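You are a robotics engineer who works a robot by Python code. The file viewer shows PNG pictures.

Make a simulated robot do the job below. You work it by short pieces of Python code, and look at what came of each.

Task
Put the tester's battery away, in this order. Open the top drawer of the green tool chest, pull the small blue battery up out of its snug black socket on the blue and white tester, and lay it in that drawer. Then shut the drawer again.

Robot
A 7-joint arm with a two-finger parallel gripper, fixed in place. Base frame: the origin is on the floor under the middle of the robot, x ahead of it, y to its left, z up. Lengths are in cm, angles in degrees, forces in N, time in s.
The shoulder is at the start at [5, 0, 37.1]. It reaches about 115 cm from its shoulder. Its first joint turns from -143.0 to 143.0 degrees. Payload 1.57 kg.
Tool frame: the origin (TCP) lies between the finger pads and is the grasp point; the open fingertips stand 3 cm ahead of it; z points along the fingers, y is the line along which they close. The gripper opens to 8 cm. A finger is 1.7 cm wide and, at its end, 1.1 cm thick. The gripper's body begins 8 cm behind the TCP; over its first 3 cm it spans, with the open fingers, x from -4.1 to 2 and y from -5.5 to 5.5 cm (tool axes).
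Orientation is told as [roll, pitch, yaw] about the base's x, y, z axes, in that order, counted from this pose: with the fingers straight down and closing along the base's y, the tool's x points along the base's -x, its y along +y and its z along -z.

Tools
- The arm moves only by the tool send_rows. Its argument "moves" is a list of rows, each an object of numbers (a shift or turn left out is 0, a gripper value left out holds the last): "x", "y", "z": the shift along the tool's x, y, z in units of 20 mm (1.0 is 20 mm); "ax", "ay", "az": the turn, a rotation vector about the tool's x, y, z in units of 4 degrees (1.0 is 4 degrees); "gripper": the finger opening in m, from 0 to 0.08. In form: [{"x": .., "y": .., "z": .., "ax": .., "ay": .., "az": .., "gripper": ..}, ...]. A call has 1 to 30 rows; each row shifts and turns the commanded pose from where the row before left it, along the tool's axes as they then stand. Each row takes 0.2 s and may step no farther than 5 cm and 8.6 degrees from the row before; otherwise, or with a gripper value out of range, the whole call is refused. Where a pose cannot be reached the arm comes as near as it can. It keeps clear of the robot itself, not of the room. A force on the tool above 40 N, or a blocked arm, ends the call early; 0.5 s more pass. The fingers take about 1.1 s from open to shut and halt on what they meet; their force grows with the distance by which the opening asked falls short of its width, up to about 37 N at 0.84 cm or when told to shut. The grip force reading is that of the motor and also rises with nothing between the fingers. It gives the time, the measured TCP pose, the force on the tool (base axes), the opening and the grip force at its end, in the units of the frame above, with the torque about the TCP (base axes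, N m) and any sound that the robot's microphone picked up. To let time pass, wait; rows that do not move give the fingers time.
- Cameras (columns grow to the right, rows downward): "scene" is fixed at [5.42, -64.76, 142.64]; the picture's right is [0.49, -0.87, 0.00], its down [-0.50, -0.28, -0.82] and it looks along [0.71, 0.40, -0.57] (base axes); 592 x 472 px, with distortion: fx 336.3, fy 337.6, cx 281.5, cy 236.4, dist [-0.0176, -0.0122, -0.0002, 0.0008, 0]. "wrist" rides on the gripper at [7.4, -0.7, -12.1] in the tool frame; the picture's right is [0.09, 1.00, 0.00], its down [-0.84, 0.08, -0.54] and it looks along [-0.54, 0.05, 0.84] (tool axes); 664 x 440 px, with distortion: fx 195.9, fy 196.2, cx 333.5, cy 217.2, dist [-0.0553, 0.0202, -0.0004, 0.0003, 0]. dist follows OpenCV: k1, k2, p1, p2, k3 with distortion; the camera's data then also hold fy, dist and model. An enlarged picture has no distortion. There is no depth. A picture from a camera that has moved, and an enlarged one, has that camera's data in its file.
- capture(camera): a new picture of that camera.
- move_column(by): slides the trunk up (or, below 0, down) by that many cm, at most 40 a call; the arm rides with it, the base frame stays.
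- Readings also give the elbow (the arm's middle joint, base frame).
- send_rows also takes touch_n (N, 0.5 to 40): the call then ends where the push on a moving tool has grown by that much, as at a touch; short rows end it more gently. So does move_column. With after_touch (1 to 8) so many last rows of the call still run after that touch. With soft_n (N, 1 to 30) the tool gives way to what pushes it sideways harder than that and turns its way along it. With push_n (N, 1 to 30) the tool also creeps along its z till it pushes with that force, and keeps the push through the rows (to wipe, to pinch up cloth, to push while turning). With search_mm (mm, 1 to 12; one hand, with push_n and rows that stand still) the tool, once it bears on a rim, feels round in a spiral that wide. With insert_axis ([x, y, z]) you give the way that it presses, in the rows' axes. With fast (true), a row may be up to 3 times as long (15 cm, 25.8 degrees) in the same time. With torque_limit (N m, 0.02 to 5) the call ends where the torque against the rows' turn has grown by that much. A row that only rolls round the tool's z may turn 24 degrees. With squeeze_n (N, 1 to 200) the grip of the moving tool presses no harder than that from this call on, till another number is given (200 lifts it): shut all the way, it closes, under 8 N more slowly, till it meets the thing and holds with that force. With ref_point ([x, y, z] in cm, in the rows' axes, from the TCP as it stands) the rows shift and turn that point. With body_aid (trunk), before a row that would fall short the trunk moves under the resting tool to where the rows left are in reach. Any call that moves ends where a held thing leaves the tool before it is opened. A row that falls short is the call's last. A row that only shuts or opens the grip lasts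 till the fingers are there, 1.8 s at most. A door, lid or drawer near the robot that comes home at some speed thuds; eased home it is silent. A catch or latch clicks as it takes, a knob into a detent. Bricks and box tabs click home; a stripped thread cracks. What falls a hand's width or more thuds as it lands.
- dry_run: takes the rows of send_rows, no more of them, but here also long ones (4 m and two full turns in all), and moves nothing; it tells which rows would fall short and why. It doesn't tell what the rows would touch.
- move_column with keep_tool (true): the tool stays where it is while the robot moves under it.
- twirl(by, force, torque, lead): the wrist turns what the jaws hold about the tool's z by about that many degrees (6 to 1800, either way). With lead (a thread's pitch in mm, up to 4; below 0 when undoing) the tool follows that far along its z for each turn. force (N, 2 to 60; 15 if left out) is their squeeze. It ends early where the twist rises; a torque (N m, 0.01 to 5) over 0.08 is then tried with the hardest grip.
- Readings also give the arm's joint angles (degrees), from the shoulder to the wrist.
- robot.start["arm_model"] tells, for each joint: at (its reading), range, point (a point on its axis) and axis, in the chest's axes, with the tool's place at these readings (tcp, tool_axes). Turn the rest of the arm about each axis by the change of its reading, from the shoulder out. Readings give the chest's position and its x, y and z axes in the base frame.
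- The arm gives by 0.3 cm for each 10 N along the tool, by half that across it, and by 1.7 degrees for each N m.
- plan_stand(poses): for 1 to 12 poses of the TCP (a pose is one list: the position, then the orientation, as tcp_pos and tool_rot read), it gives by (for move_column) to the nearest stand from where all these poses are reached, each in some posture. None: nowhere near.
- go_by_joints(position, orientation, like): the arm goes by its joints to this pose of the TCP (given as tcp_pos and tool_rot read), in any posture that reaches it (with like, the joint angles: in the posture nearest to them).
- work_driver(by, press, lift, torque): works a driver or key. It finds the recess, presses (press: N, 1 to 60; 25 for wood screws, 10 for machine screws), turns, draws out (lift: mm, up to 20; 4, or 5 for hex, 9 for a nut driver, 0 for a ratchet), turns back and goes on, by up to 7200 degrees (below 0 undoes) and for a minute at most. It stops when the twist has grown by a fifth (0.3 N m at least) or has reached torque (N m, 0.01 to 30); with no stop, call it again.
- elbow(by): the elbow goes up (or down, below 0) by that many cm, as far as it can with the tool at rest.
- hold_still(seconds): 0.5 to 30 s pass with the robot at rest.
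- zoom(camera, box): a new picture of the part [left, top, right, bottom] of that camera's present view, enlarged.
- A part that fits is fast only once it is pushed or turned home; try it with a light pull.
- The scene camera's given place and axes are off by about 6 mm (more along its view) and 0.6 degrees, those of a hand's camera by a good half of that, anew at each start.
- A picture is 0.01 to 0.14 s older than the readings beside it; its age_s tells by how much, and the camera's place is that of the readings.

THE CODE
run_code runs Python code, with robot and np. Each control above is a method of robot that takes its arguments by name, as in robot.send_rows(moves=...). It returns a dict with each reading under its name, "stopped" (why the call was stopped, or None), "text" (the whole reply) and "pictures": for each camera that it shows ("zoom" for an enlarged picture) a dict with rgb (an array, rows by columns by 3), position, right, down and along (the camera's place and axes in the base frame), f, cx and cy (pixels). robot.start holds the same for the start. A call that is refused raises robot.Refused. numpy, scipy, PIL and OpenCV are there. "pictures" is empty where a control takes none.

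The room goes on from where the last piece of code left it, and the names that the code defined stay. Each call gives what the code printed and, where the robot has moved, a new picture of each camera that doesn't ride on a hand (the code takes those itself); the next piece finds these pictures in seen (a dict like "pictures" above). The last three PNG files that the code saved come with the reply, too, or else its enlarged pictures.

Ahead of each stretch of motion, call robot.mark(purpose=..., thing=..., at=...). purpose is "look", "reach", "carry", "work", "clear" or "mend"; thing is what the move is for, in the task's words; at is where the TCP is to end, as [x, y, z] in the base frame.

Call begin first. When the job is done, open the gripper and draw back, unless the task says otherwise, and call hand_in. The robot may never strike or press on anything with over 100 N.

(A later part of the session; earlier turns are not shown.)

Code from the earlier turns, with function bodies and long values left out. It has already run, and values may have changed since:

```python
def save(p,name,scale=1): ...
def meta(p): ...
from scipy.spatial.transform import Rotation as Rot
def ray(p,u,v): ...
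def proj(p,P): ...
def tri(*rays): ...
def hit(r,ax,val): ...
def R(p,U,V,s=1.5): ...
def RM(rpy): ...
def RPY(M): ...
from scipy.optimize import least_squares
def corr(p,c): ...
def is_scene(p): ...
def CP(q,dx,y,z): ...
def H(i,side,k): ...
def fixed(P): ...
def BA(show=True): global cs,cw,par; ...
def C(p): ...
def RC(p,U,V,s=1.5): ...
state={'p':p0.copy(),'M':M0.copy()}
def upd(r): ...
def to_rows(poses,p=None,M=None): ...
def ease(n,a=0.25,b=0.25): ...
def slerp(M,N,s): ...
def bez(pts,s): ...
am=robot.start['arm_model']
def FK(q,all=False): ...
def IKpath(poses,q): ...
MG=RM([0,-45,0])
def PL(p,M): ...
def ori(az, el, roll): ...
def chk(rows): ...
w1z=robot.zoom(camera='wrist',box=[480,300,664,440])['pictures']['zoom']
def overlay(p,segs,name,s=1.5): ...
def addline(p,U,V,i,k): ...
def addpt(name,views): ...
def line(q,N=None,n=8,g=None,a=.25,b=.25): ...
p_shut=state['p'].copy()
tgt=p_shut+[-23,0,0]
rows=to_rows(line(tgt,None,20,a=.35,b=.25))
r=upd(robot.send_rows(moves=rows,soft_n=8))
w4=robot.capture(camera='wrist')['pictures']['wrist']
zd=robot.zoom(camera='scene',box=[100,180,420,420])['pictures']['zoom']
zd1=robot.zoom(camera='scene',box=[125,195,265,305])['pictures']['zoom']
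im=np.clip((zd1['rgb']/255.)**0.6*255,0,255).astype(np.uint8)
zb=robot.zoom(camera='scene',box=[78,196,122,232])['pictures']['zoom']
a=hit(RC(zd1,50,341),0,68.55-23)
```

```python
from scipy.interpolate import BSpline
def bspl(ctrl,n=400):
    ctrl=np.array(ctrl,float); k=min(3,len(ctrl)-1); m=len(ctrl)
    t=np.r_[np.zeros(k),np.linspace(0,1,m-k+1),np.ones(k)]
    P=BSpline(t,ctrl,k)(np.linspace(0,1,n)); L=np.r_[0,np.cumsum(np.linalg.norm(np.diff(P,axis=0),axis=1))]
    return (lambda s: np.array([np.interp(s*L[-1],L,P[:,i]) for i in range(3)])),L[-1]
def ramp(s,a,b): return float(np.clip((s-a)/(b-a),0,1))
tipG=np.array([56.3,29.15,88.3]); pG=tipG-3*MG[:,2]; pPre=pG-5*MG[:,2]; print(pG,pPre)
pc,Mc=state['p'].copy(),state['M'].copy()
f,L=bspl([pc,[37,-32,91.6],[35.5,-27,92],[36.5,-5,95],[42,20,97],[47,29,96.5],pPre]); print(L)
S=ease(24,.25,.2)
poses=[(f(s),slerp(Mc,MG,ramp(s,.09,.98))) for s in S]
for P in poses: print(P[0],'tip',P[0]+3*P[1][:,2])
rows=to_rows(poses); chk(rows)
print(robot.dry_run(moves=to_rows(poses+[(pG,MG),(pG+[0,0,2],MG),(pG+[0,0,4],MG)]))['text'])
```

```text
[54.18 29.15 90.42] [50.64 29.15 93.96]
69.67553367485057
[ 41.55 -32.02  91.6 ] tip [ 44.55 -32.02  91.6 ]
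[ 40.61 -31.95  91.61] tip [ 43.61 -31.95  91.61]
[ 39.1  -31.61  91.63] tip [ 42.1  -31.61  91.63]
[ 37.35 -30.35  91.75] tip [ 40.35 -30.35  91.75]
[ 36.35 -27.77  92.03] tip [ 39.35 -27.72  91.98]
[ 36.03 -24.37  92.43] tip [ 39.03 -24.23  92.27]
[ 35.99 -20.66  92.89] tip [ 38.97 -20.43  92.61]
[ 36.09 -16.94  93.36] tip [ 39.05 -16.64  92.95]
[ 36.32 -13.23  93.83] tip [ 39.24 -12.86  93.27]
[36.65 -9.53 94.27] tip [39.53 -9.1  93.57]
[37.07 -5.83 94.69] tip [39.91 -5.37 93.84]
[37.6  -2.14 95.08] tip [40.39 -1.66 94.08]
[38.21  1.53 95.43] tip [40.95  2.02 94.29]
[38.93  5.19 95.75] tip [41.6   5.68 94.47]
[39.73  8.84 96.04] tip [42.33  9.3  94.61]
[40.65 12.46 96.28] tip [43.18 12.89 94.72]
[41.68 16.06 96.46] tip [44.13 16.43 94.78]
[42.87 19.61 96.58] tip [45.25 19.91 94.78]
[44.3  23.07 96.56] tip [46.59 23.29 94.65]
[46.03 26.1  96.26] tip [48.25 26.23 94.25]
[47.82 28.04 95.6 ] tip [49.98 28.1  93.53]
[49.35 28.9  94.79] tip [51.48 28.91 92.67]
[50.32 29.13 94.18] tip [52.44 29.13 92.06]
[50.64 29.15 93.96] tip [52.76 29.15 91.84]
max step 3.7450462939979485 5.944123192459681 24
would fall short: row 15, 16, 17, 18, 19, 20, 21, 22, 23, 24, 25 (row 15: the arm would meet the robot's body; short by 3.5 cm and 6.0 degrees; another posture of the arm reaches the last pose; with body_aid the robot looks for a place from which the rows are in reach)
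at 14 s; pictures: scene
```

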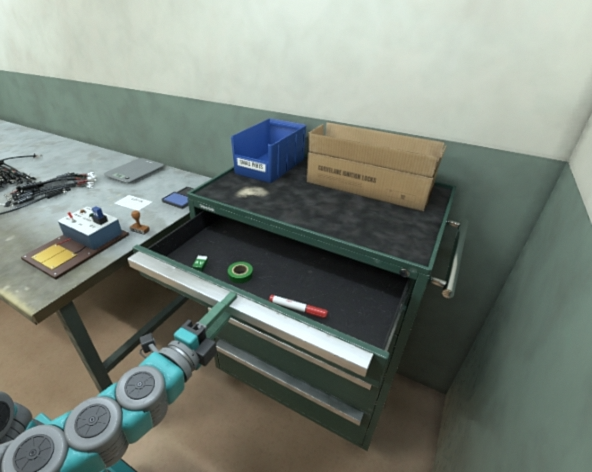

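```python
chest=np.array(state['r']['chest position']); qc=state['r']['joint angles']
print(FK(qc)[0])
tail=[(pG,MG),(pG+[0,0,2],MG),(pG+[0,0,4],MG)]
for q,P in zip(IKpath(poses+tail,qc),poses+tail):
    p,M,pts=FK(q,True); print(np.round(q),P[0],round(np.linalg.norm(p-P[0]),1),'elbow',pts[3])
for P in [(pPre,MG)]+tail: print(robot.plan_stand(poses=[PL(*P)])['text'])
def mk(ctrl,fo,n=24):
    f,L=bspl(ctrl); return [(f(s),fo(s)) for s in ease(n,.25,.2)]
cands={
'high':mk([pc,[37,-32,91.6],[36,-28,94],[40,-12,100],[48,15,98],[48,29,96.5],pPre],lambda s:slerp(Mc,MG,ramp(s,.09,.98))),
'radial':mk([pc,[37,-32,91.6],[35.5,-27,92],[38,-5,95],[46,15,96],[47,29,96.5],pPre],lambda s:ori(20*np.sin(np.pi*ramp(s,.3,1)),45*ramp(s,.09,.98),90-90*ramp(s,.09,.98))),
'earlypitch':mk([pc,[37,-32,91.6],[35.5,-27,92],[38,-5,93],[46,15,94],[47,29,95],pPre],lambda s:ori(0,45*ramp(s,.09,.6),90-90*ramp(s,.09,.98))),
'earlyboth':mk([pc,[37,-32,91.6],[35.5,-27,92],[38,-5,93],[46,15,94],[47,29,95],pPre],lambda s:ori(0,45*ramp(s,.09,.7),90-90*ramp(s,.09,.7))),
}
for k,v in cands.items(): print(k,robot.dry_run(moves=to_rows(v+tail))['text'])
```

```text
[ 36.59 -20.25  96.34]
[ 53.   2.  33.  25.  33.  15. -15.] [ 41.55 -32.02  91.6 ] 0.0 elbow [ -3.04 -25.09  93.47]
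[ 54.   2.  33.  25.  33.  15. -15.] [ 40.61 -31.95  91.61] 0.0 elbow [ -3.86 -24.73  93.53]
[ 57.   2.  33.  26.  32.  15. -15.] [ 39.1  -31.61  91.63] 0.0 elbow [ -5.26 -24.04  93.59]
[ 60.   1.  34.  27.  30.  15. -14.] [ 37.35 -30.35  91.75] 0.0 elbow [ -7.06 -22.93  93.61]
[ 62.   0.  34.  28.  28.  15. -14.] [ 36.35 -27.77  92.03] 0.0 elbow [ -8.34 -21.58  94.17]
[ 62.  -1.  33.  29.  27.  14. -15.] [ 36.03 -24.37  92.43] 0.0 elbow [ -8.89 -20.04  95.63]
[ 61.  -2.  32.  29.  25.  14. -15.] [ 35.99 -20.66  92.89] 0.0 elbow [ -9.05 -18.33  97.44]
[ 59.  -4.  30.  30.  25.  13. -15.] [ 36.09 -16.94  93.36] 0.0 elbow [ -8.89 -16.48  99.47]
[ 56.  -5.  27.  30.  26.  13. -15.] [ 36.32 -13.23  93.83] 0.0 elbow [ -8.44 -14.4  101.68]
[ 52.  -6.  24.  31.  28.  12. -15.] [36.65 -9.53 94.27] 0.0 elbow [ -7.73 -11.99 104.  ]
[ 46.  -8.  20.  31.  31.  12. -14.] [37.07 -5.83 94.69] 0.0 elbow [ -6.8   -9.11 106.32]
[ 39.  -9.  14.  30.  35.  13. -14.] [37.6  -2.14 95.08] 0.0 elbow [ -5.74  -5.54 108.41]
[ 32. -10.   8.  30.  40.  14. -12.] [38.21  1.53 95.43] 0.0 elbow [ -4.68  -1.15 109.89]
[ 26. -10.   1.  29.  45.  15.  -9.] [38.93  5.19 95.75] 0.0 elbow [ -3.66   3.78 110.34]
[ 19. -11.  -6.  27.  48.  18.  -4.] [39.73  8.84 96.04] 0.0 elbow [ -2.64   8.48 109.64]
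[ 14. -11. -12.  25.  51.  20.   2.] [40.65 12.46 96.28] 0.0 elbow [ -1.46  12.29 108.23]
[ 11. -11. -17.  23.  52.  23.   8.] [41.68 16.06 96.46] 0.0 elbow [  0.05  15.04 106.66]
[ 10. -10. -21.  20.  54.  25.  13.] [42.87 19.61 96.58] 0.0 elbow [  2.04  16.86 105.32]
[ 11.  -9. -23.  17.  54.  27.  19.] [44.3  23.07 96.56] 0.0 elbow [  4.67  17.89 104.33]
[ 13.  -8. -24.  13.  55.  29.  25.] [46.03 26.1  96.26] 0.0 elbow [  8.01  18.06 103.73]
[ 15.  -6. -25.  10.  54.  31.  30.] [47.82 28.04 95.6 ] 0.0 elbow [ 11.48  17.5  103.37]
[ 16.  -5. -25.   8.  52.  32.  33.] [49.35 28.9  94.79] 0.0 elbow [ 14.38  16.73 103.  ]
[ 16.  -4. -25.   7.  51.  32.  34.] [50.32 29.13 94.18] 0.0 elbow [ 15.66  16.43 102.69]
[ 16.  -4. -25.   7.  51.  32.  35.] [50.64 29.15 93.96] 0.0 elbow [ 16.03  16.36 102.58]
[ 17.  -2. -27.   6.  49.  30.  37.] [54.18 29.15 90.42] 0.0 elbow [ 19.16  16.14 100.89]
[ 16.  -1. -25.   5.  45.  32.  39.] [54.18 29.15 92.42] 0.0 elbow [ 20.31  15.02 101.45]
[ 13.   1. -23.   3.  39.  34.  40.] [54.18 29.15 94.42] 0.1 elbow [ 21.73  14.07 101.74]
by: 0.0
by: 0.0
by: 0.0
by: 0.0
high would fall short: row 14, 15, 16, 17, 18, 19, 23, 24, 25 (row 14: the arm would meet the robot's body; short by 0.6 cm and 1.0 degrees; another posture of the arm reaches the last pose; with body_aid the robot looks for a place from which the rows are in reach)
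radial would fall short: row 13, 14, 15, 16, 17, 18, 19, 20, 21, 22, 23, 24, 25 (row 13: the arm would meet the robot's body; short by 1.6 cm and 3.0 degrees; another posture of the arm reaches the last pose; with body_aid the robot looks for a place from which the rows are in reach)
earlypitch would fall short: row 14, 15, 16, 17, 18, 19, 20, 21, 22, 23, 24, 25 (row 14: the arm would meet the robot's body; short by 2.6 cm and 5.0 degrees; another posture of the arm reaches the last pose; with body_aid the robot looks for a place from which the rows are in reach)
earlyboth would fall short: row 13, 14, 15, 16, 17, 18, 19, 20, 21, 22, 23, 24, 25, 26, 27 (row 13: the arm would meet the robot's body; short by 2.4 cm and 5.0 degrees; another posture of the arm reaches the last pose; with body_aid the robot looks for a place from which the rows are in reach)
at 14 s; pictures: scene
```

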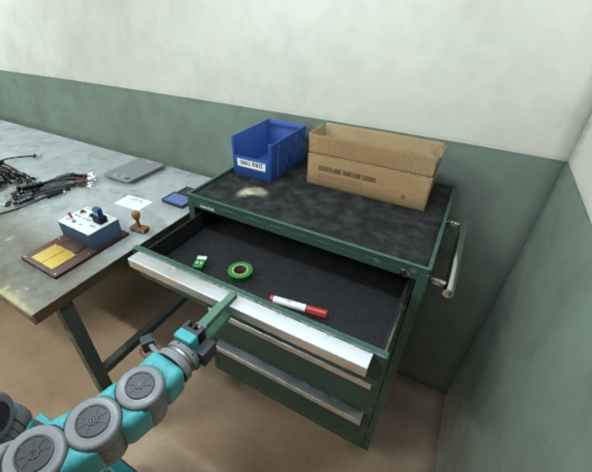

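```python
data=[([-5.37,-0.76,-2.74,18.23,5.81,36.42,7.07],[38.99,6.66,73.74],[15.44,3.6,98.8],[0.05,0.1,45.6],[-.1,0,0]),
([25.8,-1.5,36.3,25.5,15.0,4.7,3.1],[56.07,-32.21,91.41],[7.18,-26.41,91.61],[0.04,0.07,56.66],[90,.1,-90.4]),
([13.1,1.6,31.7,21.9,40.3,5.3,-13.8],[64.83,-31.91,91.58],[15.59,-26.58,92.89],[0.13,-0.05,56.67],[90,.2,-89.9]),
([58.8,-2.7,33.3,30.1,31.8,10.5,-8.7],[41.86,-32.02,91.6],[-4.81,-21.17,93.16],[0.09,-0.02,56.68],[90,0,-90])]
def rx(a): c,s=np.cos(a),np.sin(a); return np.array([[1,0,0],[0,c,-s],[0,s,c]])
def ry(a): c,s=np.cos(a),np.sin(a); return np.array([[c,0,s],[0,1,0],[-s,0,c]])
def rz(a): c,s=np.cos(a),np.sin(a); return np.array([[c,-s,0],[s,c,0],[0,0,1]])
def FK2(q,g,ch):
    q=np.radians(q); a,d2,b,d3,c,d4,e,d6=g
    p=np.array(ch)+[5,0,-8.47]; M=rz(-q[0]); pts=[p]
    for l,Rj in [(a,ry(q[1])),(d2,ry(q[1])),(d2,ry(q[1])),(b,rx(q[2])),(d3,rx(q[2])),(c,ry(q[3])),(d4,ry(q[3])),(d4,ry(q[3])),(d4,ry(q[3])),(7.2,rz(q[4])),(e,ry(q[5])),(d6,ry(q[5])),(d6,ry(q[5])),(6,rz(q[6])),(15.5,np.eye(3))]:
        p=p+M[:,2]*l; M=M@Rj; pts.append(p)
    return p,M,np.array(pts)
def resg(g):
    r=[]
    for q,t,e,ch,o in data:
        p,M,pts=FK2(q,g,ch); r+=list(p-t)+list(pts[9]-e)
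    p,M,pts=FK2(am['at'],g,[0,0,0])
    for i,j in zip([3,5,9,10,13],[1,2,3,4,5]): r+=list(3*(pts[i]-am['point'][j]))
    return np.r_[r,0.05*(g-7.2)]
G=least_squares(resg,np.ones(8)*7.2).x; print(G,np.abs(resg(G)).max())
for q,t,e,ch,o in data: print(np.degrees(Rot.from_matrix(FK2(q,G,ch)[1].T@RM(o)).as_rotvec()))
def FK(q,all=False):
    o=FK2(q,G,chest); return o if all else o[:2]
def show(poses,q):
    Q=IKpath(poses,q)
    for i,(q,P) in enumerate(zip(Q,poses)):
        p,M,pts=FK(q,True); print(i+1,np.round(q),P[0],round(np.linalg.norm(p-P[0]),1),'elbow',pts[9],'minx',round(pts[:,0].min(),1))
    return Q
Q=show(poses+tail,qc)
```

```text
[9.2  6.85 7.43 6.95 7.33 7.15 6.35 7.19] 0.4026183453123835
[0.11 0.02 0.01]
[ 0.11 -0.13  0.05]
[ 0.09 -0.1  -0.03]
[ 0.11 -0.16 -0.  ]
1 [60. -3. 33. 30. 32. 11. -9.] [ 41.55 -32.02  91.6 ] 0.0 elbow [ -5.18 -20.97  93.25] minx -9.0
2 [62. -3. 33. 30. 31. 11. -8.] [ 40.61 -31.95  91.61] 0.0 elbow [ -5.88 -20.47  93.25] minx -9.3
3 [65. -3. 34. 31. 30. 12. -7.] [ 39.1  -31.61  91.63] 0.0 elbow [ -7.04 -19.48  93.23] minx -10.2
4 [70. -4. 34. 32. 30. 12. -7.] [ 37.35 -30.35  91.75] 0.0 elbow [ -8.47 -17.67  93.25] minx -11.3
5 [74. -5. 34. 32. 29. 13. -6.] [ 36.35 -27.77  92.03] 0.0 elbow [ -9.39 -15.32  93.72] minx -12.1
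6 [76. -6. 33. 33. 27. 13. -6.] [ 36.03 -24.37  92.43] 0.0 elbow [ -9.74 -12.82  94.7 ] minx -12.5
7 [76. -7. 32. 33. 26. 14. -6.] [ 35.99 -20.66  92.89] 0.0 elbow [ -9.86 -10.16  95.76] minx -12.7
8 [74. -9. 31. 34. 25. 14. -5.] [ 36.09 -16.94  93.36] 0.0 elbow [-9.86 -7.61 96.81] minx -12.8
9 [ 70. -11.  29.  34.  24.  14.  -4.] [ 36.32 -13.23  93.83] 0.0 elbow [-9.82 -5.28 97.89] minx -13.1
10 [ 63. -12.  26.  33.  24.  14.  -2.] [36.65 -9.53 94.27] 0.0 elbow [-9.79 -3.31 99.1 ] minx -13.5
11 [ 51. -14.  21.  33.  25.  13.   0.] [37.07 -5.83 94.69] 0.0 elbow [ -9.71  -1.77 100.58] minx -14.7
12 [ 35. -14.  13.  32.  27.  13.   4.] [37.6  -2.14 95.08] 0.1 elbow [ -9.39  -0.4  102.29] minx -15.8
13 [ 18. -15.   4.  32.  30.  12.   9.] [38.21  1.53 95.43] 0.1 elbow [ -8.64   1.36 103.73] minx -16.1
14 [  5. -14.  -4.  31.  33.  13.  13.] [38.93  5.19 95.75] 0.0 elbow [ -7.53   3.66 104.52] minx -15.3
15 [ -3. -13.  -9.  29.  34.  15.  17.] [39.73  8.84 96.04] 0.0 elbow [ -6.15   6.16 104.92] minx -13.9
16 [ -8. -12. -13.  27.  34.  16.  20.] [40.65 12.46 96.28] 0.0 elbow [ -4.51   8.65 105.22] minx -12.1
17 [-10. -10. -16.  25.  33.  18.  22.] [41.68 16.06 96.46] 0.0 elbow [ -2.59  11.08 105.5 ] minx -10.0
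18 [-10.  -8. -17.  23.  32.  20.  24.] [42.87 19.61 96.58] 0.0 elbow [ -0.34  13.4  105.77] minx -7.5
19 [ -9.  -6. -18.  20.  30.  22.  25.] [44.3  23.07 96.56] 0.0 elbow [  2.34  15.58 105.97] minx -4.6
20 [ -8.  -4. -19.  18.  29.  24.  26.] [46.03 26.1  96.26] 0.0 elbow [  5.4   17.42 106.02] minx -1.7
21 [ -7.  -3. -19.  16.  27.  25.  26.] [47.82 28.04 95.6 ] 0.0 elbow [  8.22  18.62 105.87] minx 0.8
22 [ -6.  -1. -20.  14.  25.  26.  26.] [49.35 28.9  94.79] 0.0 elbow [ 10.36  19.27 105.62] minx 2.6
23 [ -6.  -1. -20.  14.  25.  26.  26.] [50.32 29.13 94.18] 0.0 elbow [ 11.27  19.5  105.37] minx 3.2
24 [ -6.  -1. -20.  14.  25.  26.  26.] [50.64 29.15 93.96] 0.0 elbow [ 11.54  19.55 105.28] minx 3.3
25 [ -5.   0. -21.  15.  27.  23.  25.] [54.18 29.15 90.42] 0.0 elbow [ 14.22  20.3  103.83] minx 4.6
26 [ -4.   1. -20.  14.  25.  25.  26.] [54.18 29.15 92.42] 0.0 elbow [ 14.71  19.75 104.62] minx 5.1
27 [ -3.   1. -19.  12.  23.  26.  27.] [54.18 29.15 94.42] 0.0 elbow [ 15.35  19.18 105.37] minx 5.1
at 14 s; pictures: none, as the robot has not moved
```

```python
cands={}
for nm,ctrl in {'a':[pc,[37,-32,91.6],[36,-31,96],[44,-25,102],[53,0,101],[48,26,97],pPre],
                'b':[pc,[37,-32,91.6],[36,-31,96],[42,-22,103],[50,0,103],[48,26,98],pPre],
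                'c':[pc,[37,-32,91.6],[36,-31,97],[48,-27,101],[56,-2,101],[48,26,97],pPre]}.items():
    for (a0,a1) in [(.09,.98),(.09,.7)]:
        for azm in (0,-15,15):
            k=(nm,a1,azm)
            cands[k]=mk(ctrl,lambda s:ori(azm*np.sin(np.pi*ramp(s,.09,1)),45*ramp(s,a0,a1),90-90*ramp(s,.09,.9)))
            print(k,robot.dry_run(moves=to_rows(cands[k]+tail))['text'][:170])
```

```text
('a', 0.98, 0) every row is in reach
('a', 0.98, -15) would fall short: row 20, 21, 22, 23, 24, 25 (row 20: the arm would meet the robot's body; short by 3.2 cm and 6.0 degrees; another posture of the arm reaches the last po
('a', 0.98, 15) would fall short: row 17 (row 17: the arm would meet the robot's body; short by 1.9 cm and 3.0 degrees; another posture of the arm reaches the last pose; with body_aid th
('a', 0.7, 0) every row is in reach
('a', 0.7, -15) would fall short: row 20, 21, 22, 23, 24, 25 (row 20: the arm would meet the robot's body; short by 3.3 cm and 6.0 degrees; another posture of the arm reaches the last po
('a', 0.7, 15) every row is in reach
('b', 0.98, 0) would fall short: row 19, 20, 21, 22, 23, 24, 25 (row 19: the arm would meet the robot's body; short by 2.0 cm and 3.0 degrees; another posture of the arm reaches the las
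('b', 0.98, -15) would fall short: row 20, 21, 22, 23, 24, 25 (row 20: the arm would meet the robot's body; short by 2.0 cm and 4.0 degrees; another posture of the arm reaches the last po
('b', 0.98, 15) would fall short: row 17, 18, 19, 20, 21, 22, 23, 24, 25 (row 17: the arm would meet the robot's body; short by 1.5 cm and 2.0 degrees; another posture of the arm reaches
('b', 0.7, 0) every row is in reach
('b', 0.7, -15) would fall short: row 20, 21, 22, 23, 24, 25 (row 20: the arm would meet the robot's body; short by 2.9 cm and 5.0 degrees; another posture of the arm reaches the last po
('b', 0.7, 15) every row is in reach
('c', 0.98, 0) would fall short: row 19, 20, 21, 22, 23, 24, 25 (row 19: the arm would meet the robot's body; short by 2.9 cm and 5.0 degrees; another posture of the arm reaches the las
('c', 0.98, -15) would fall short: row 11, 12, 13, 14, 15, 16, 17, 18, 19, 20 (row 11: the arm would meet the robot's body; short by 3.4 cm and 5.0 degrees; another posture of the arm rea
('c', 0.98, 15) would fall short: row 18 (row 18: the arm would meet the robot's body; short by 4.2 cm and 6.0 degrees; another posture of the arm reaches the last pose; with body_aid th
('c', 0.7, 0) every row is in reach
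('c', 0.7, -15) would fall short: row 20, 21, 22, 23, 24, 25 (row 20: the arm would meet the robot's body; short by 2.4 cm and 4.0 degrees; another posture of the arm reaches the last po
('c', 0.7, 15) would fall short: row 19, 20, 21, 22, 23, 24, 25 (row 19: the arm would meet the robot's body; short by 4.1 cm and 4.0 degrees; another posture of the arm reaches the las
at 14 s; pictures: scene
```

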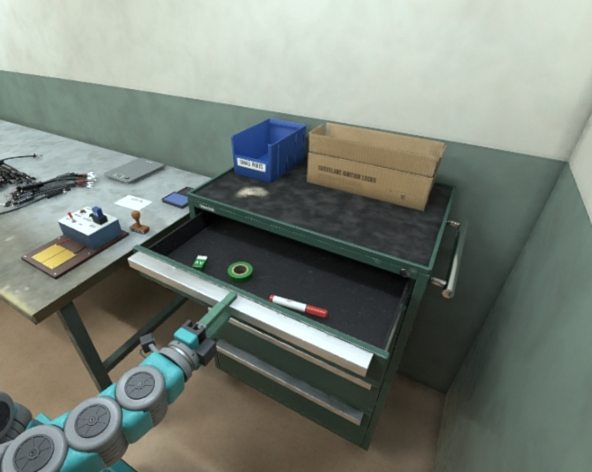

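```python
def boxpts(a,b,n=4): 
    return np.array(np.meshgrid(*[np.linspace(a[i],b[i],n) for i in range(3)])).reshape(3,-1).T
def hand(w):
    return {'fing':np.r_[boxpts([-.85,w/2,-8],[.85,w/2+1.3,3],6),boxpts([-.85,-w/2-1.3,-8],[.85,-w/2,3],6)],
            'body':np.r_[boxpts([-2.2,-max(4,w/2+1.6),-12],[2.2,max(4,w/2+1.6),-6.5]),boxpts([-6,-2.2,-12.5],[-2,2.2,-8]),boxpts([-4,-4,-16],[4,4,-12])],
            'cam':boxpts([5,-2.8,-15.5],[10.5,1.4,-10.5])}
def obst(op=23):
    return {'handle':([65.2-op,-61.2,90.4],[68.6-op,-2.8,92.9]),'front':([68.5-op,-63.3,84.3],[70-op,-.9,93.4]),'sideL':([70-op,-2.6,84.5],[69,-2,91.6]),
     'chest':([68.5,-66,10],[115,2,97.7]),'table':([26,15,70],[112,150,79]),'tester':([49.3,26,78],[61,43,85]),'switch':([51,37,85],[54,42,89.5]),'stamp':([63,20,78],[68,27,86])}
def dbox(P,b): return np.linalg.norm(np.maximum(0,np.maximum(np.array(b[0])-P,P-np.array(b[1]))),axis=1).min()
def clear(poses,w,q=None,op=23,extra={}):
    ob={**obst(op),**extra}; Q=IKpath(poses,q) if q is not None else None
    for i,P in enumerate(poses):
        d=sorted((round(float(dbox(P[0]+pts@P[1].T,b)),1),hn,on) for hn,pts in hand(w).items() for on,b in ob.items())
        s=''
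        if Q is not None:
            pts=FK(Q[i],True)[2][:-1]; s=(min((round(float(dbox(pts,b)),1),on) for on,b in ob.items()),np.round(Q[i]))
        print(i+1,P[0],d[0],d[1],s)
poses=mk([pc,[36.5,-32,91.6],[36,-31,96],[43,-24,102.5],[51.5,0,102],[48,26,97.5],pPre],lambda s:ori(6*np.sin(np.pi*ramp(s,.09,1)),45*ramp(s,.09,.7),90-90*ramp(s,.09,.9)))
rows=to_rows(poses); chk(rows)
print(robot.dry_run(moves=to_rows(poses+tail))['text'])
clear(poses,5,qc)
```

```text
max step 3.955175226600905 7.397612099779278 24
every row is in reach
1 [ 41.53 -32.02  91.6 ] (1.0, 'fing', 'front') (1.2, 'fing', 'handle') ((16.2, 'handle'), array([60., -3., 33., 30., 32., 11., -8.]))
2 [ 40.54 -32.    91.65] (1.2, 'fing', 'handle') (2.0, 'fing', 'front') ((17.2, 'handle'), array([62., -3., 33., 30., 31., 11., -8.]))
3 [ 38.92 -31.92  91.92] (1.0, 'fing', 'handle') (3.6, 'fing', 'front') ((18.8, 'handle'), array([65., -3., 33., 30., 30., 12., -7.]))
4 [ 37.07 -31.52  93.13] (2.1, 'fing', 'handle') (5.4, 'fing', 'front') ((20.6, 'handle'), array([68., -4., 33., 30., 30., 13., -4.]))
5 [ 37.17 -30.26  95.71] (2.1, 'fing', 'handle') (5.4, 'fing', 'front') ((20.8, 'handle'), array([64., -5., 30., 29., 30., 14., -1.]))
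6 [ 38.79 -28.2   98.2 ] (1.4, 'fing', 'handle') (4.1, 'fing', 'front') ((20.0, 'handle'), array([57., -6., 26., 28., 30., 14.,  2.]))
7 [ 40.85 -25.37 100.03] (2.8, 'fing', 'handle') (3.3, 'fing', 'front') ((19.2, 'handle'), array([50., -6., 22., 27., 30., 15.,  5.]))
8 [ 42.77 -22.1  101.13] (3.4, 'fing', 'front') (3.8, 'fing', 'handle') ((18.7, 'handle'), array([44., -6., 17., 26., 29., 15.,  6.]))
9 [ 44.45 -18.58 101.71] (3.8, 'fing', 'front') (4.4, 'fing', 'handle') ((18.3, 'handle'), array([39., -7., 13., 25., 28., 16.,  8.]))
10 [ 45.88 -14.9  101.95] (4.1, 'fing', 'front') (4.9, 'fing', 'handle') ((18.1, 'handle'), array([33., -7., 10., 25., 28., 16.,  9.]))
11 [ 47.05 -11.12 101.97] (4.3, 'fing', 'front') (5.4, 'fing', 'handle') ((18.1, 'handle'), array([28., -7.,  6., 24., 27., 17., 10.]))
12 [ 47.97  -7.28 101.82] (4.6, 'fing', 'front') (5.8, 'fing', 'handle') ((18.2, 'handle'), array([24., -7.,  3., 23., 27., 18., 11.]))
13 [ 48.64  -3.39 101.55] (4.8, 'fing', 'front') (6.0, 'fing', 'handle') ((18.3, 'handle'), array([19., -6., -1., 22., 26., 20., 13.]))
14 [ 49.08   0.52 101.18] (4.8, 'fing', 'front') (5.5, 'fing', 'sideL') ((18.5, 'handle'), array([15., -6., -4., 21., 26., 21., 14.]))
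15 [ 49.28   4.45 100.73] (5.3, 'fing', 'front') (6.3, 'fing', 'sideL') ((19.5, 'handle'), array([12., -5., -6., 19., 25., 23., 14.]))
16 [ 49.32   8.37 100.2 ] (7.6, 'fing', 'front') (8.7, 'fing', 'sideL') ((20.8, 'front'), array([ 9., -4., -8., 18., 25., 25., 15.]))
17 [49.26 12.27 99.59] (10.7, 'fing', 'front') (11.8, 'fing', 'sideL') ((22.3, 'front'), array([  5.,  -4., -10.,  18.,  25.,  25.,  15.]))
18 [49.17 16.16 98.86] (13.0, 'fing', 'tester') (14.1, 'fing', 'front') ((24.3, 'front'), array([  2.,  -4., -13.,  17.,  26.,  25.,  15.]))
19 [49.13 20.02 97.98] (10.7, 'fing', 'tester') (14.4, 'fing', 'switch') ((26.7, 'front'), array([ -1.,  -3., -15.,  16.,  26.,  25.,  15.]))
20 [49.24 23.57 96.95] (9.2, 'fing', 'tester') (10.7, 'fing', 'switch') ((25.6, 'tester'), array([ -3.,  -3., -17.,  16.,  26.,  26.,  16.]))
21 [49.54 26.24 95.9 ] (7.8, 'fing', 'switch') (8.2, 'fing', 'tester') ((24.0, 'switch'), array([ -4.,  -2., -18.,  15.,  27.,  26.,  21.]))
22 [50.   27.99 94.93] (5.9, 'fing', 'switch') (7.2, 'fing', 'tester') ((22.2, 'switch'), array([ -4.,  -1., -19.,  14.,  27.,  26.,  23.]))
23 [50.45 28.9  94.22] (4.7, 'fing', 'switch') (6.5, 'fing', 'tester') ((21.1, 'switch'), array([ -4.,  -1., -20.,  14.,  27.,  26.,  25.]))
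24 [50.64 29.15 93.96] (4.4, 'fing', 'switch') (6.2, 'fing', 'tester') ((20.7, 'switch'), array([ -4.,  -1., -20.,  14.,  27.,  26.,  25.]))
at 14 s; pictures: scene
```

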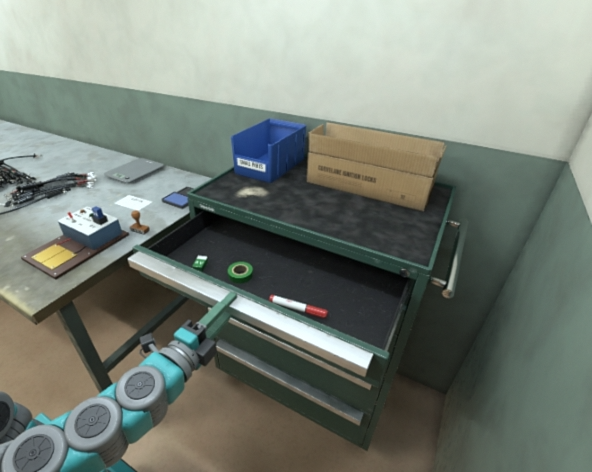

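```python
poses=mk([pc,[35.8,-32,91.4],[35,-31.5,97.3],[42.5,-24.5,103],[51.5,0,102],[48,26,97.5],pPre],lambda s:ori(6*np.sin(np.pi*ramp(s,.09,1)),45*ramp(s,.09,.7),90-90*ramp(s,.09,.92)),n=25)
rows=to_rows(poses); chk(rows)
t=robot.dry_run(moves=to_rows(poses+tail))['text']; print(t)
clear(poses[:9],5)
if t.startswith('every'):
    robot.mark(purpose='clear',thing='top drawer handle',at=[float(v) for v in pc])
    r=robot.send_rows(moves=[dict(gripper=0.05)]); print(r['tcp_pos'],r['gripper_width'],r['force'])
    upd(r); rows=to_rows(poses)
    robot.mark(purpose='reach',thing='small blue battery',at=[float(v) for v in pG])
    r=upd(robot.send_rows(moves=rows)); print(r['text'])
    w5=robot.capture(camera='wrist')['pictures']['wrist']; save(w5,'w5.png',1.5)
    w5z=robot.zoom(camera='wrist',box=[250,90,420,230])['pictures']['zoom']; save(w5z,'w5z.png',1.5)
    s5z=robot.zoom(camera='scene',box=[40,165,130,240])['pictures']['zoom']; save(s5z,'s5z.png',1.5)
```

```text
max step 3.893117298676736 6.984736019562323 25
every row is in reach
1 [ 41.55 -32.02  91.59] (1.0, 'fing', 'front') (1.2, 'fing', 'handle') 
2 [ 40.61 -32.01  91.61] (1.2, 'fing', 'handle') (1.9, 'fing', 'front') 
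3 [ 39.07 -31.98  91.79] (1.1, 'fing', 'handle') (3.4, 'fing', 'front') 
4 [ 37.08 -31.84  92.61] (2.1, 'fing', 'handle') (5.4, 'fing', 'front') 
5 [ 36.   -31.22  94.99] (3.2, 'fing', 'handle') (6.5, 'fing', 'front') 
6 [ 37.04 -29.77  97.87] (2.6, 'fing', 'handle') (5.7, 'fing', 'front') 
7 [ 39.1  -27.32 100.05] (3.0, 'fing', 'handle') (4.6, 'fing', 'front') 
8 [ 41.2  -24.3  101.31] (4.0, 'fing', 'handle') (4.1, 'fing', 'front') 
9 [ 43.07 -20.96 101.97] (4.1, 'fing', 'front') (4.6, 'fing', 'handle') 
[41.86, -32.01, 91.58] 4.98 [0.3, 0.2, -0.8]
time_s: 21.4
tcp_pos: [50.34, 29.26, 94.14]
tool_rot: [-0.1, -44.8, 0.5]
force: [-0.5, -0.7, -0.3]
moment: [-0.01, 0.03, 0.03]
gripper_width: 4.98
grasp_force: 0.1
joint angles: [-28.6, 1.3, -10.4, 15.9, -4.4, 24.7, 36.7]
elbow: [12.46, 15.82, 108.23]
joints allow a turn about the tool's z of: [0.0, -230.0]
trunk travel left (down, up): [-20.2, 0.8]
chest position: [0.01, 0.22, 56.75]
chest axes: [[1.0, 0.0, -0.0004], [0.0, 1.0, -0.0022], [0.0004, 0.0022, 1.0]]
at 21 s; pictures: scene, w5.png, w5z.png, s5z.png
```

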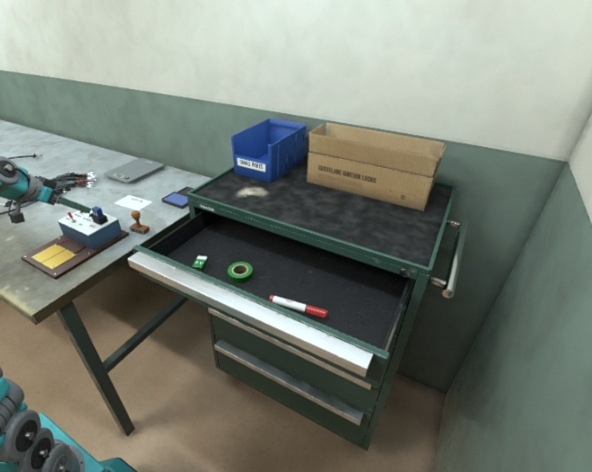

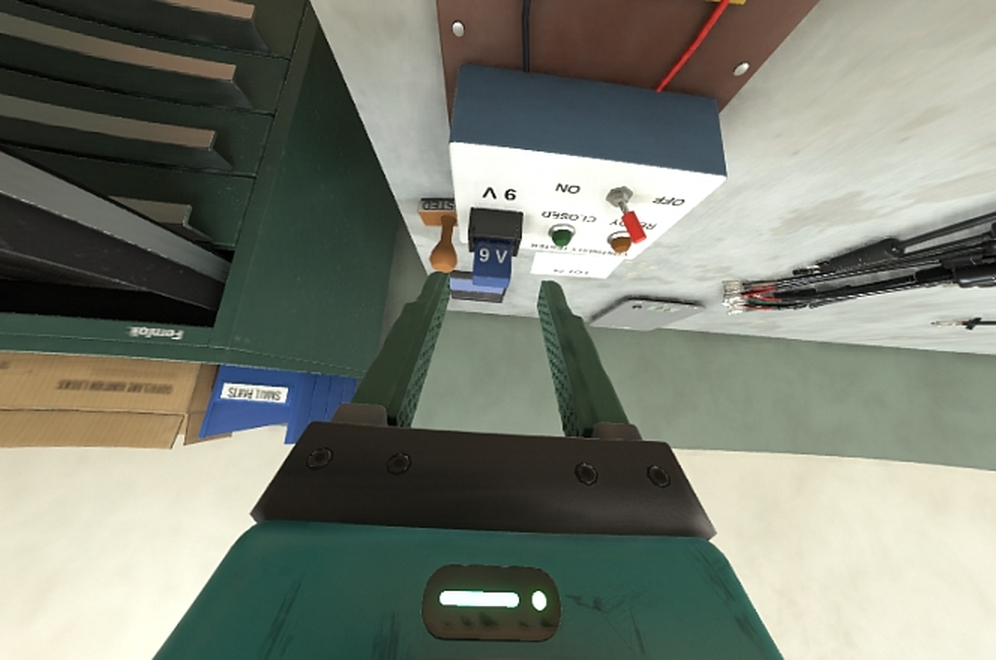

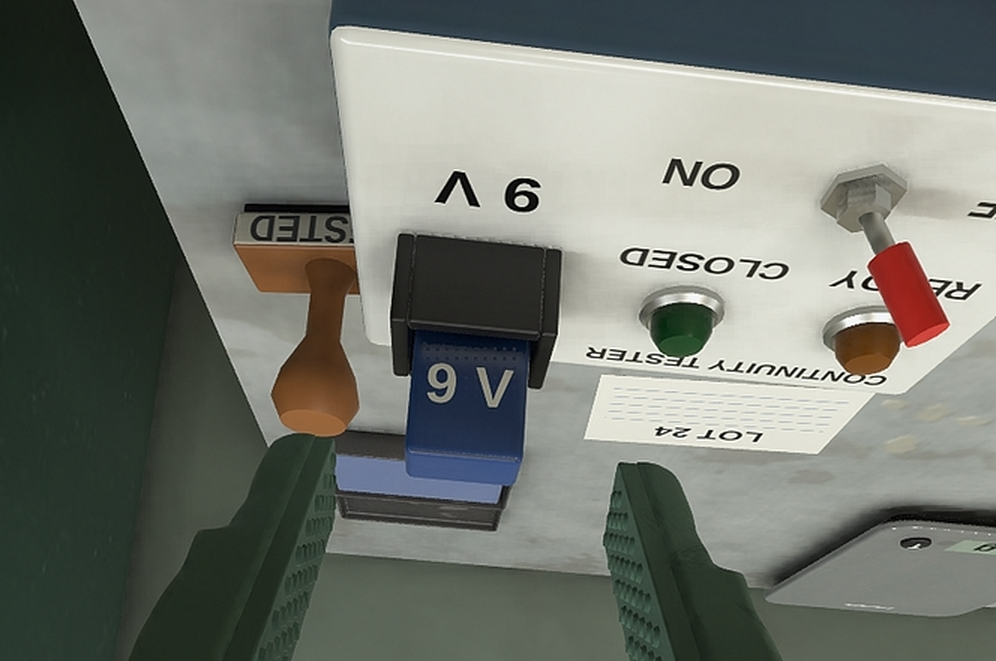

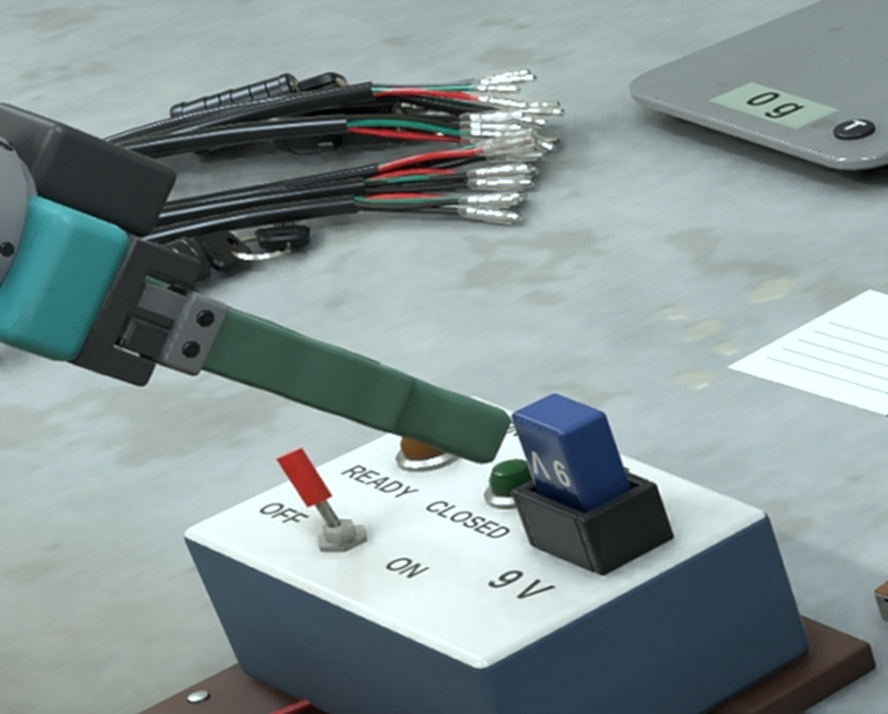

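```python
p5,M5=state['p'].copy(),state['M'].copy()
for n,a,b,c in [('bat top near right',(376,287),(288,437),(404,452)),('bat top near left',(272,245),(397,444),(523,460)),('bat top far right',(469,241),(248,463),(406,477)),('bat top far left',(363,199),(352,469),(517,485)),
   ('sock top near right',(424,467),(184,280),(390,320)),('sock top near left',(272,405),(328,287),(558,335)),('sock top far right',(576,391),(130,326),(393,375)),('sock bot near right',(461,584),(143,187),(398,233))]:
    print(n,tri(RC(zb,*a),RC(w5z,*c))[0],np.round(tri(RC(zb,*a),RC(w5z,*c))[1][0],2),'| ww',tri(RC(w1z,*b),RC(w5z,*c))[0])
for t in [[.85,-2.49,3],[-.85,-2.49,3],[.85,2.49,3],[-.85,2.49,3],[.85,-3.4,3],[-.85,-3.4,3]]:
    print(t,(proj(C(s5z),p5+M5@t)+.5)*1.5-.5,(proj(C(w5z),p5+M5@t)+.5)*1.5-.5)
print(hit(RC(w5z,335,26),2,84.9),hit(RC(w5z,990,100),2,84.9))
```

```text
bat top near right [55.25 27.67 90.25] 0.04 | ww [55.32 27.69 90.13]
bat top near left [55.3  30.28 90.18] 0.02 | ww [55.36 30.3  90.1 ]
bat top far right [56.89 27.69 90.24] 0.03 | ww [56.89 27.71 90.16]
bat top far left [56.92 30.32 90.18] 0.01 | ww [56.97 30.34 90.12]
sock top near right [54.74 27.12 87.44] 0.05 | ww [54.88 27.13 87.28]
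sock top near left [54.72 30.81 87.4 ] 0.03 | ww [54.84 30.85 87.27]
sock top far right [57.43 27.11 87.41] 0.04 | ww [57.47 27.13 87.33]
sock bot near right [54.67 27.1  85.33] 0.06 | ww [54.42 27.15 85.39]
[0.85, -2.49, 3] [471.34 455.16] [344.04 435.37]
[-0.85, -2.49, 3] [494.08 405.  ] [343.03 520.25]
[0.85, 2.49, 3] [370.87 414.63] [621.5  461.09]
[-0.85, 2.49, 3] [393.35 365.53] [605.7  543.27]
[0.85, -3.4, 3] [490.14 462.74] [292.33 430.57]
[-0.85, -3.4, 3] [512.93 412.39] [294.12 515.96]
[49.8  26.11 84.9 ] [49.64 37.59 84.9 ]
at 21 s; pictures: none, as the robot has not moved
```

```python
MG=ori(0.4,45,0)
tipG=np.array([56.2,29.07,88.45]); pG=tipG-3*MG[:,2]
tail=[(pG,MG),(pG+[0,0,4],MG)]
chest=np.array(state['r']['chest position']); qc=state['r']['joint angles']
def carry(pL,az,tipP,dip=10,n=30,h=3.0):
    MPl=ori(az,45,-180); pP=np.array(tipP)-3*MPl[:,2]
    f,L=bspl([pL,pL+[0,-1,4],[54,10,102.5],[56,-14,102.5],[pP[0]-1.5,pP[1]+3,99],pP+[0,0,h]])
    out=[]
    for s,u in zip(ease(n,.2,.25),ease(n,.1,.1)):
        u=ramp(u,0,.93)
        out.append((f(s),ori(.4+(az-.4)*u,45-dip*np.sin(np.pi*ramp(s,0,.98))**.7,-180*u)))
    return out,pP,MPl
for az in (-30,-40,-50):
    for dip in (0,8,15):
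        c,pP,MPl=carry(pG+[0,0,4],az,[62.5,-35,86.3],dip,n=27)
        print(az,dip,robot.dry_run(moves=to_rows(tail+c+[(pP,MPl)]))['text'][:200])
```

```text
-30 0 every row is in reach
-30 8 every row is in reach
-30 15 every row is in reach
-40 0 every row is in reach
-40 8 every row is in reach
-40 15 every row is in reach
-50 0 every row is in reach
-50 8 every row is in reach
-50 15 every row is in reach
at 21 s; pictures: scene
```

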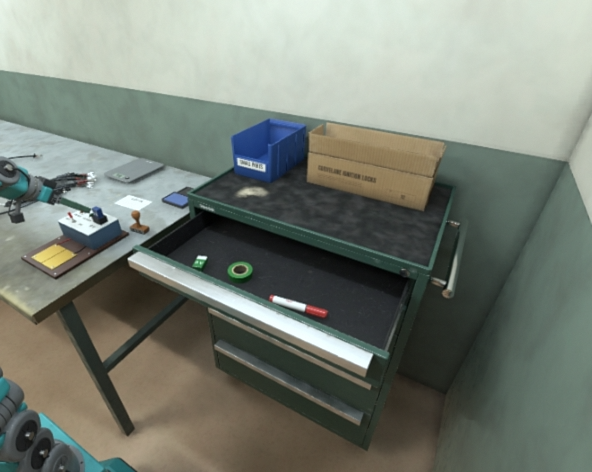

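```python
robot.mark(purpose='reach',thing='small blue battery',at=[float(v) for v in pG])
rows=to_rows(line(pG,MG,6,a=.15,b=.6))
r=upd(robot.send_rows(moves=rows)); print(pG); print(r['text'])
w6z=robot.zoom(camera='wrist',box=[270,140,390,240])['pictures']['zoom']; save(w6z,'w6z.png',1.5)
s6z=robot.zoom(camera='scene',box=[70,190,120,232])['pictures']['zoom']; save(s6z,'s6z.png',1.5)
```

```text
[54.08 29.06 90.57]
time_s: 23.1
tcp_pos: [54.14, 28.86, 90.38]
tool_rot: [0.0, -45.1, -0.1]
force: [1.1, 0.7, 0.8]
moment: [-0.01, 0.01, 0.01]
gripper_width: 4.98
grasp_force: 0.0
joint angles: [-27.1, 2.0, -10.5, 17.4, -4.6, 21.9, 37.3]
elbow: [15.21, 16.46, 106.77]
joints allow a turn about the tool's z of: [150.0, -230.0]
trunk travel left (down, up): [-20.2, 0.8]
chest position: [0.02, 0.22, 56.75]
chest axes: [[1.0, 0.0, -0.0005], [0.0, 1.0, -0.0022], [0.0005, 0.0022, 1.0]]
at 23 s; pictures: scene, w6z.png, s6z.png
```

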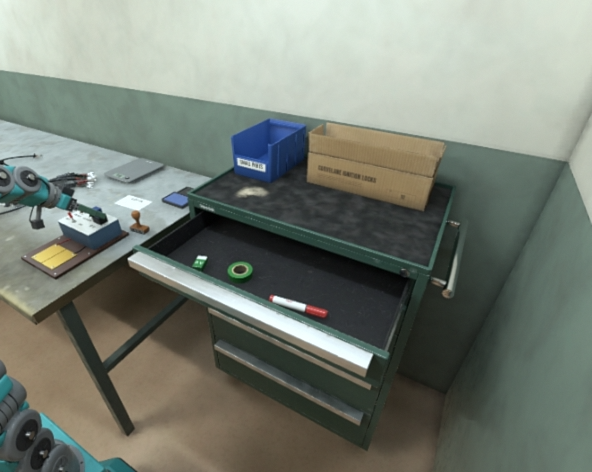

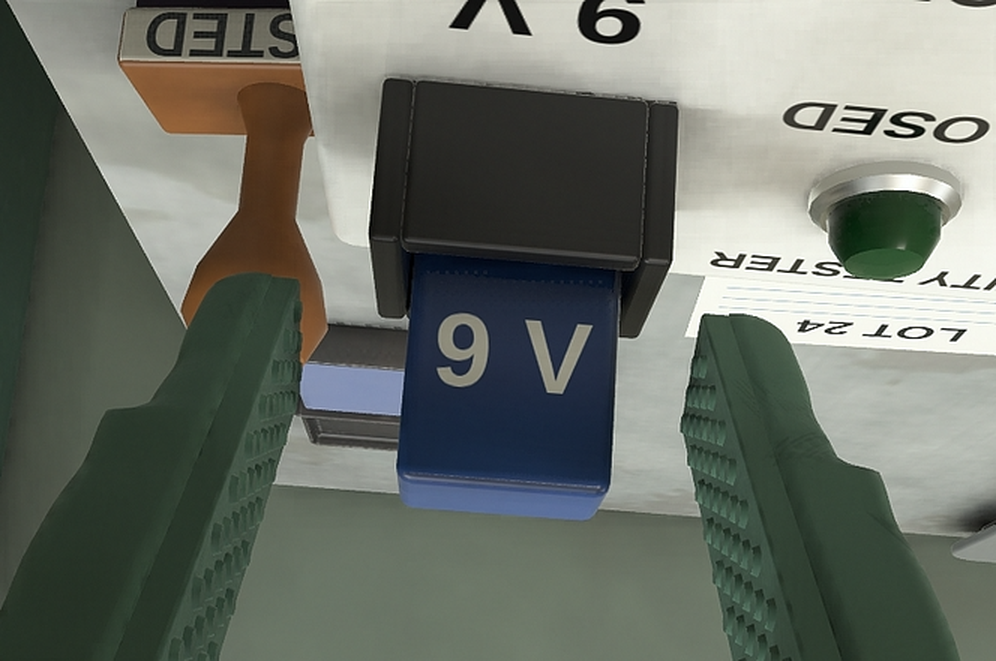

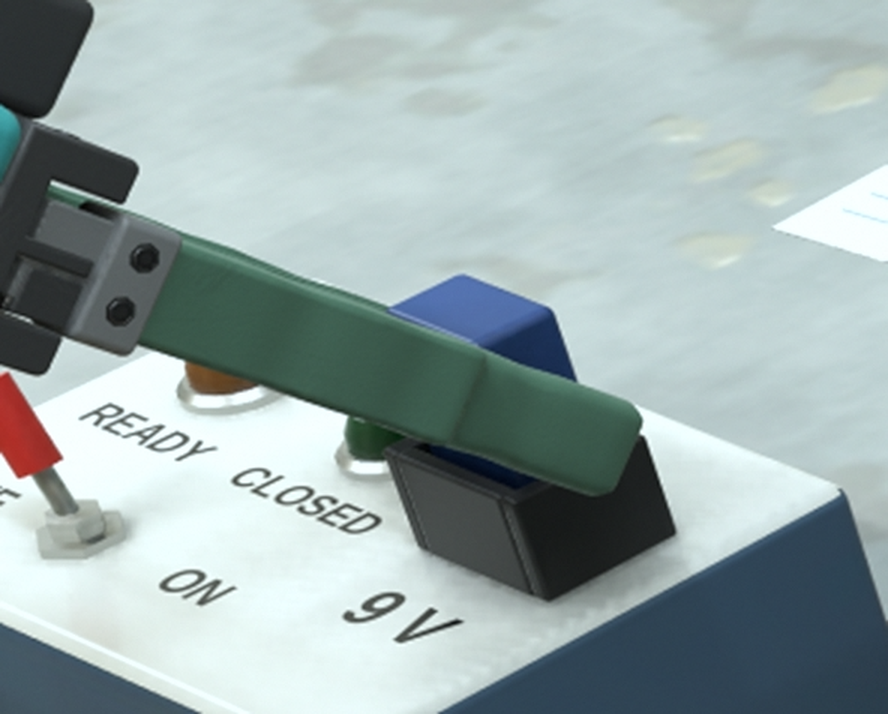

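```python
robot.mark(purpose='reach',thing='small blue battery',at=[float(v) for v in state['p']+[0,.16,.05]])
rows=to_rows([(state['p']+[0,.16,.05],state['M'],0.04)])+[dict(gripper=0.0)]
r=upd(robot.send_rows(moves=rows)); print(r['text'])
pGr,MGr=state['p'].copy(),state['M'].copy()
w7z=robot.zoom(camera='wrist',box=[270,140,390,240])['pictures']['zoom']; save(w7z,'w7z.png',1.5)
s7z=robot.zoom(camera='scene',box=[70,190,120,232])['pictures']['zoom']; save(s7z,'s7z.png',1.5)
```

```text
time_s: 24.2
tcp_pos: [54.08, 29.04, 90.46]
tool_rot: [-0.2, -44.9, 0.1]
force: [-0.6, 0.8, 1.1]
moment: [0.04, 0.0, 0.03]
gripper_width: 2.55
grasp_force: 36.8
joint angles: [-27.1, 2.2, -10.5, 17.2, -4.6, 22.1, 37.3]
elbow: [15.35, 16.6, 106.72]
joints allow a turn about the tool's z of: [150.0, -230.0]
trunk travel left (down, up): [-20.2, 0.8]
chest position: [0.01, 0.23, 56.75]
chest axes: [[1.0, 0.0, -0.0004], [0.0, 1.0, -0.0022], [0.0004, 0.0022, 1.0]]
at 24 s; pictures: scene, w7z.png, s7z.png
```

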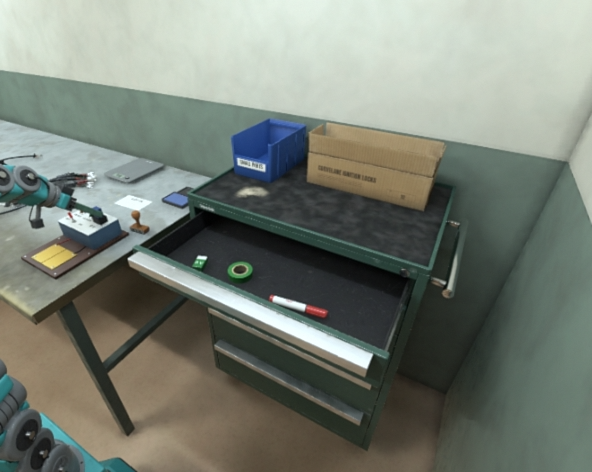

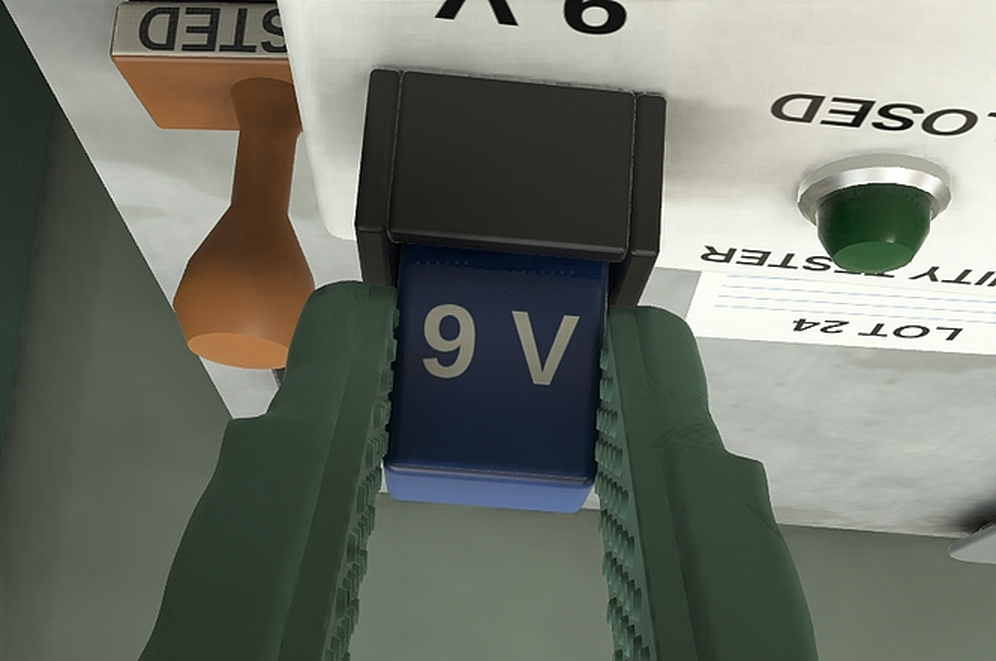

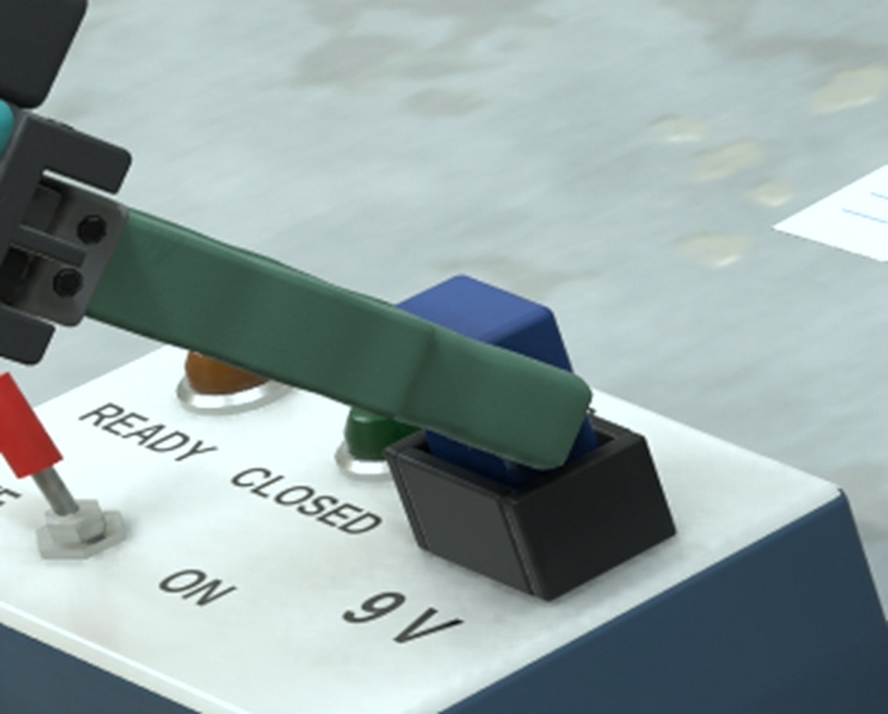

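```python
tgt=state['p']+[0,0,4]
robot.mark(purpose='work',thing='small blue battery',at=[float(v) for v in tgt])
rows=to_rows(line(tgt,None,12,a=.5,b=.15))
r=upd(robot.send_rows(moves=rows)); print(r['text'])
w8z=robot.zoom(camera='wrist',box=[270,140,390,240])['pictures']['zoom']; save(w8z,'w8z.png',1.5)
s8z=robot.zoom(camera='scene',box=[70,190,120,232])['pictures']['zoom']; save(s8z,'s8z.png',1.5)
```

```text
time_s: 27.1
tcp_pos: [54.17, 28.98, 94.58]
tool_rot: [-0.1, -45.1, 0.4]
force: [0.1, 0.1, -0.1]
moment: [0.0, 0.01, 0.0]
gripper_width: 2.55
grasp_force: 37.3
joint angles: [-26.1, 2.9, -9.6, 14.4, -5.5, 24.9, 35.1]
elbow: [16.17, 15.94, 107.46]
joints allow a turn about the tool's z of: [150.0, -220.0]
trunk travel left (down, up): [-20.2, 0.8]
chest position: [0.03, 0.23, 56.75]
chest axes: [[1.0, 0.0, -0.0006], [0.0, 1.0, -0.0023], [0.0006, 0.0023, 1.0]]
at 27 s; pictures: scene, w8z.png, s8z.png
```

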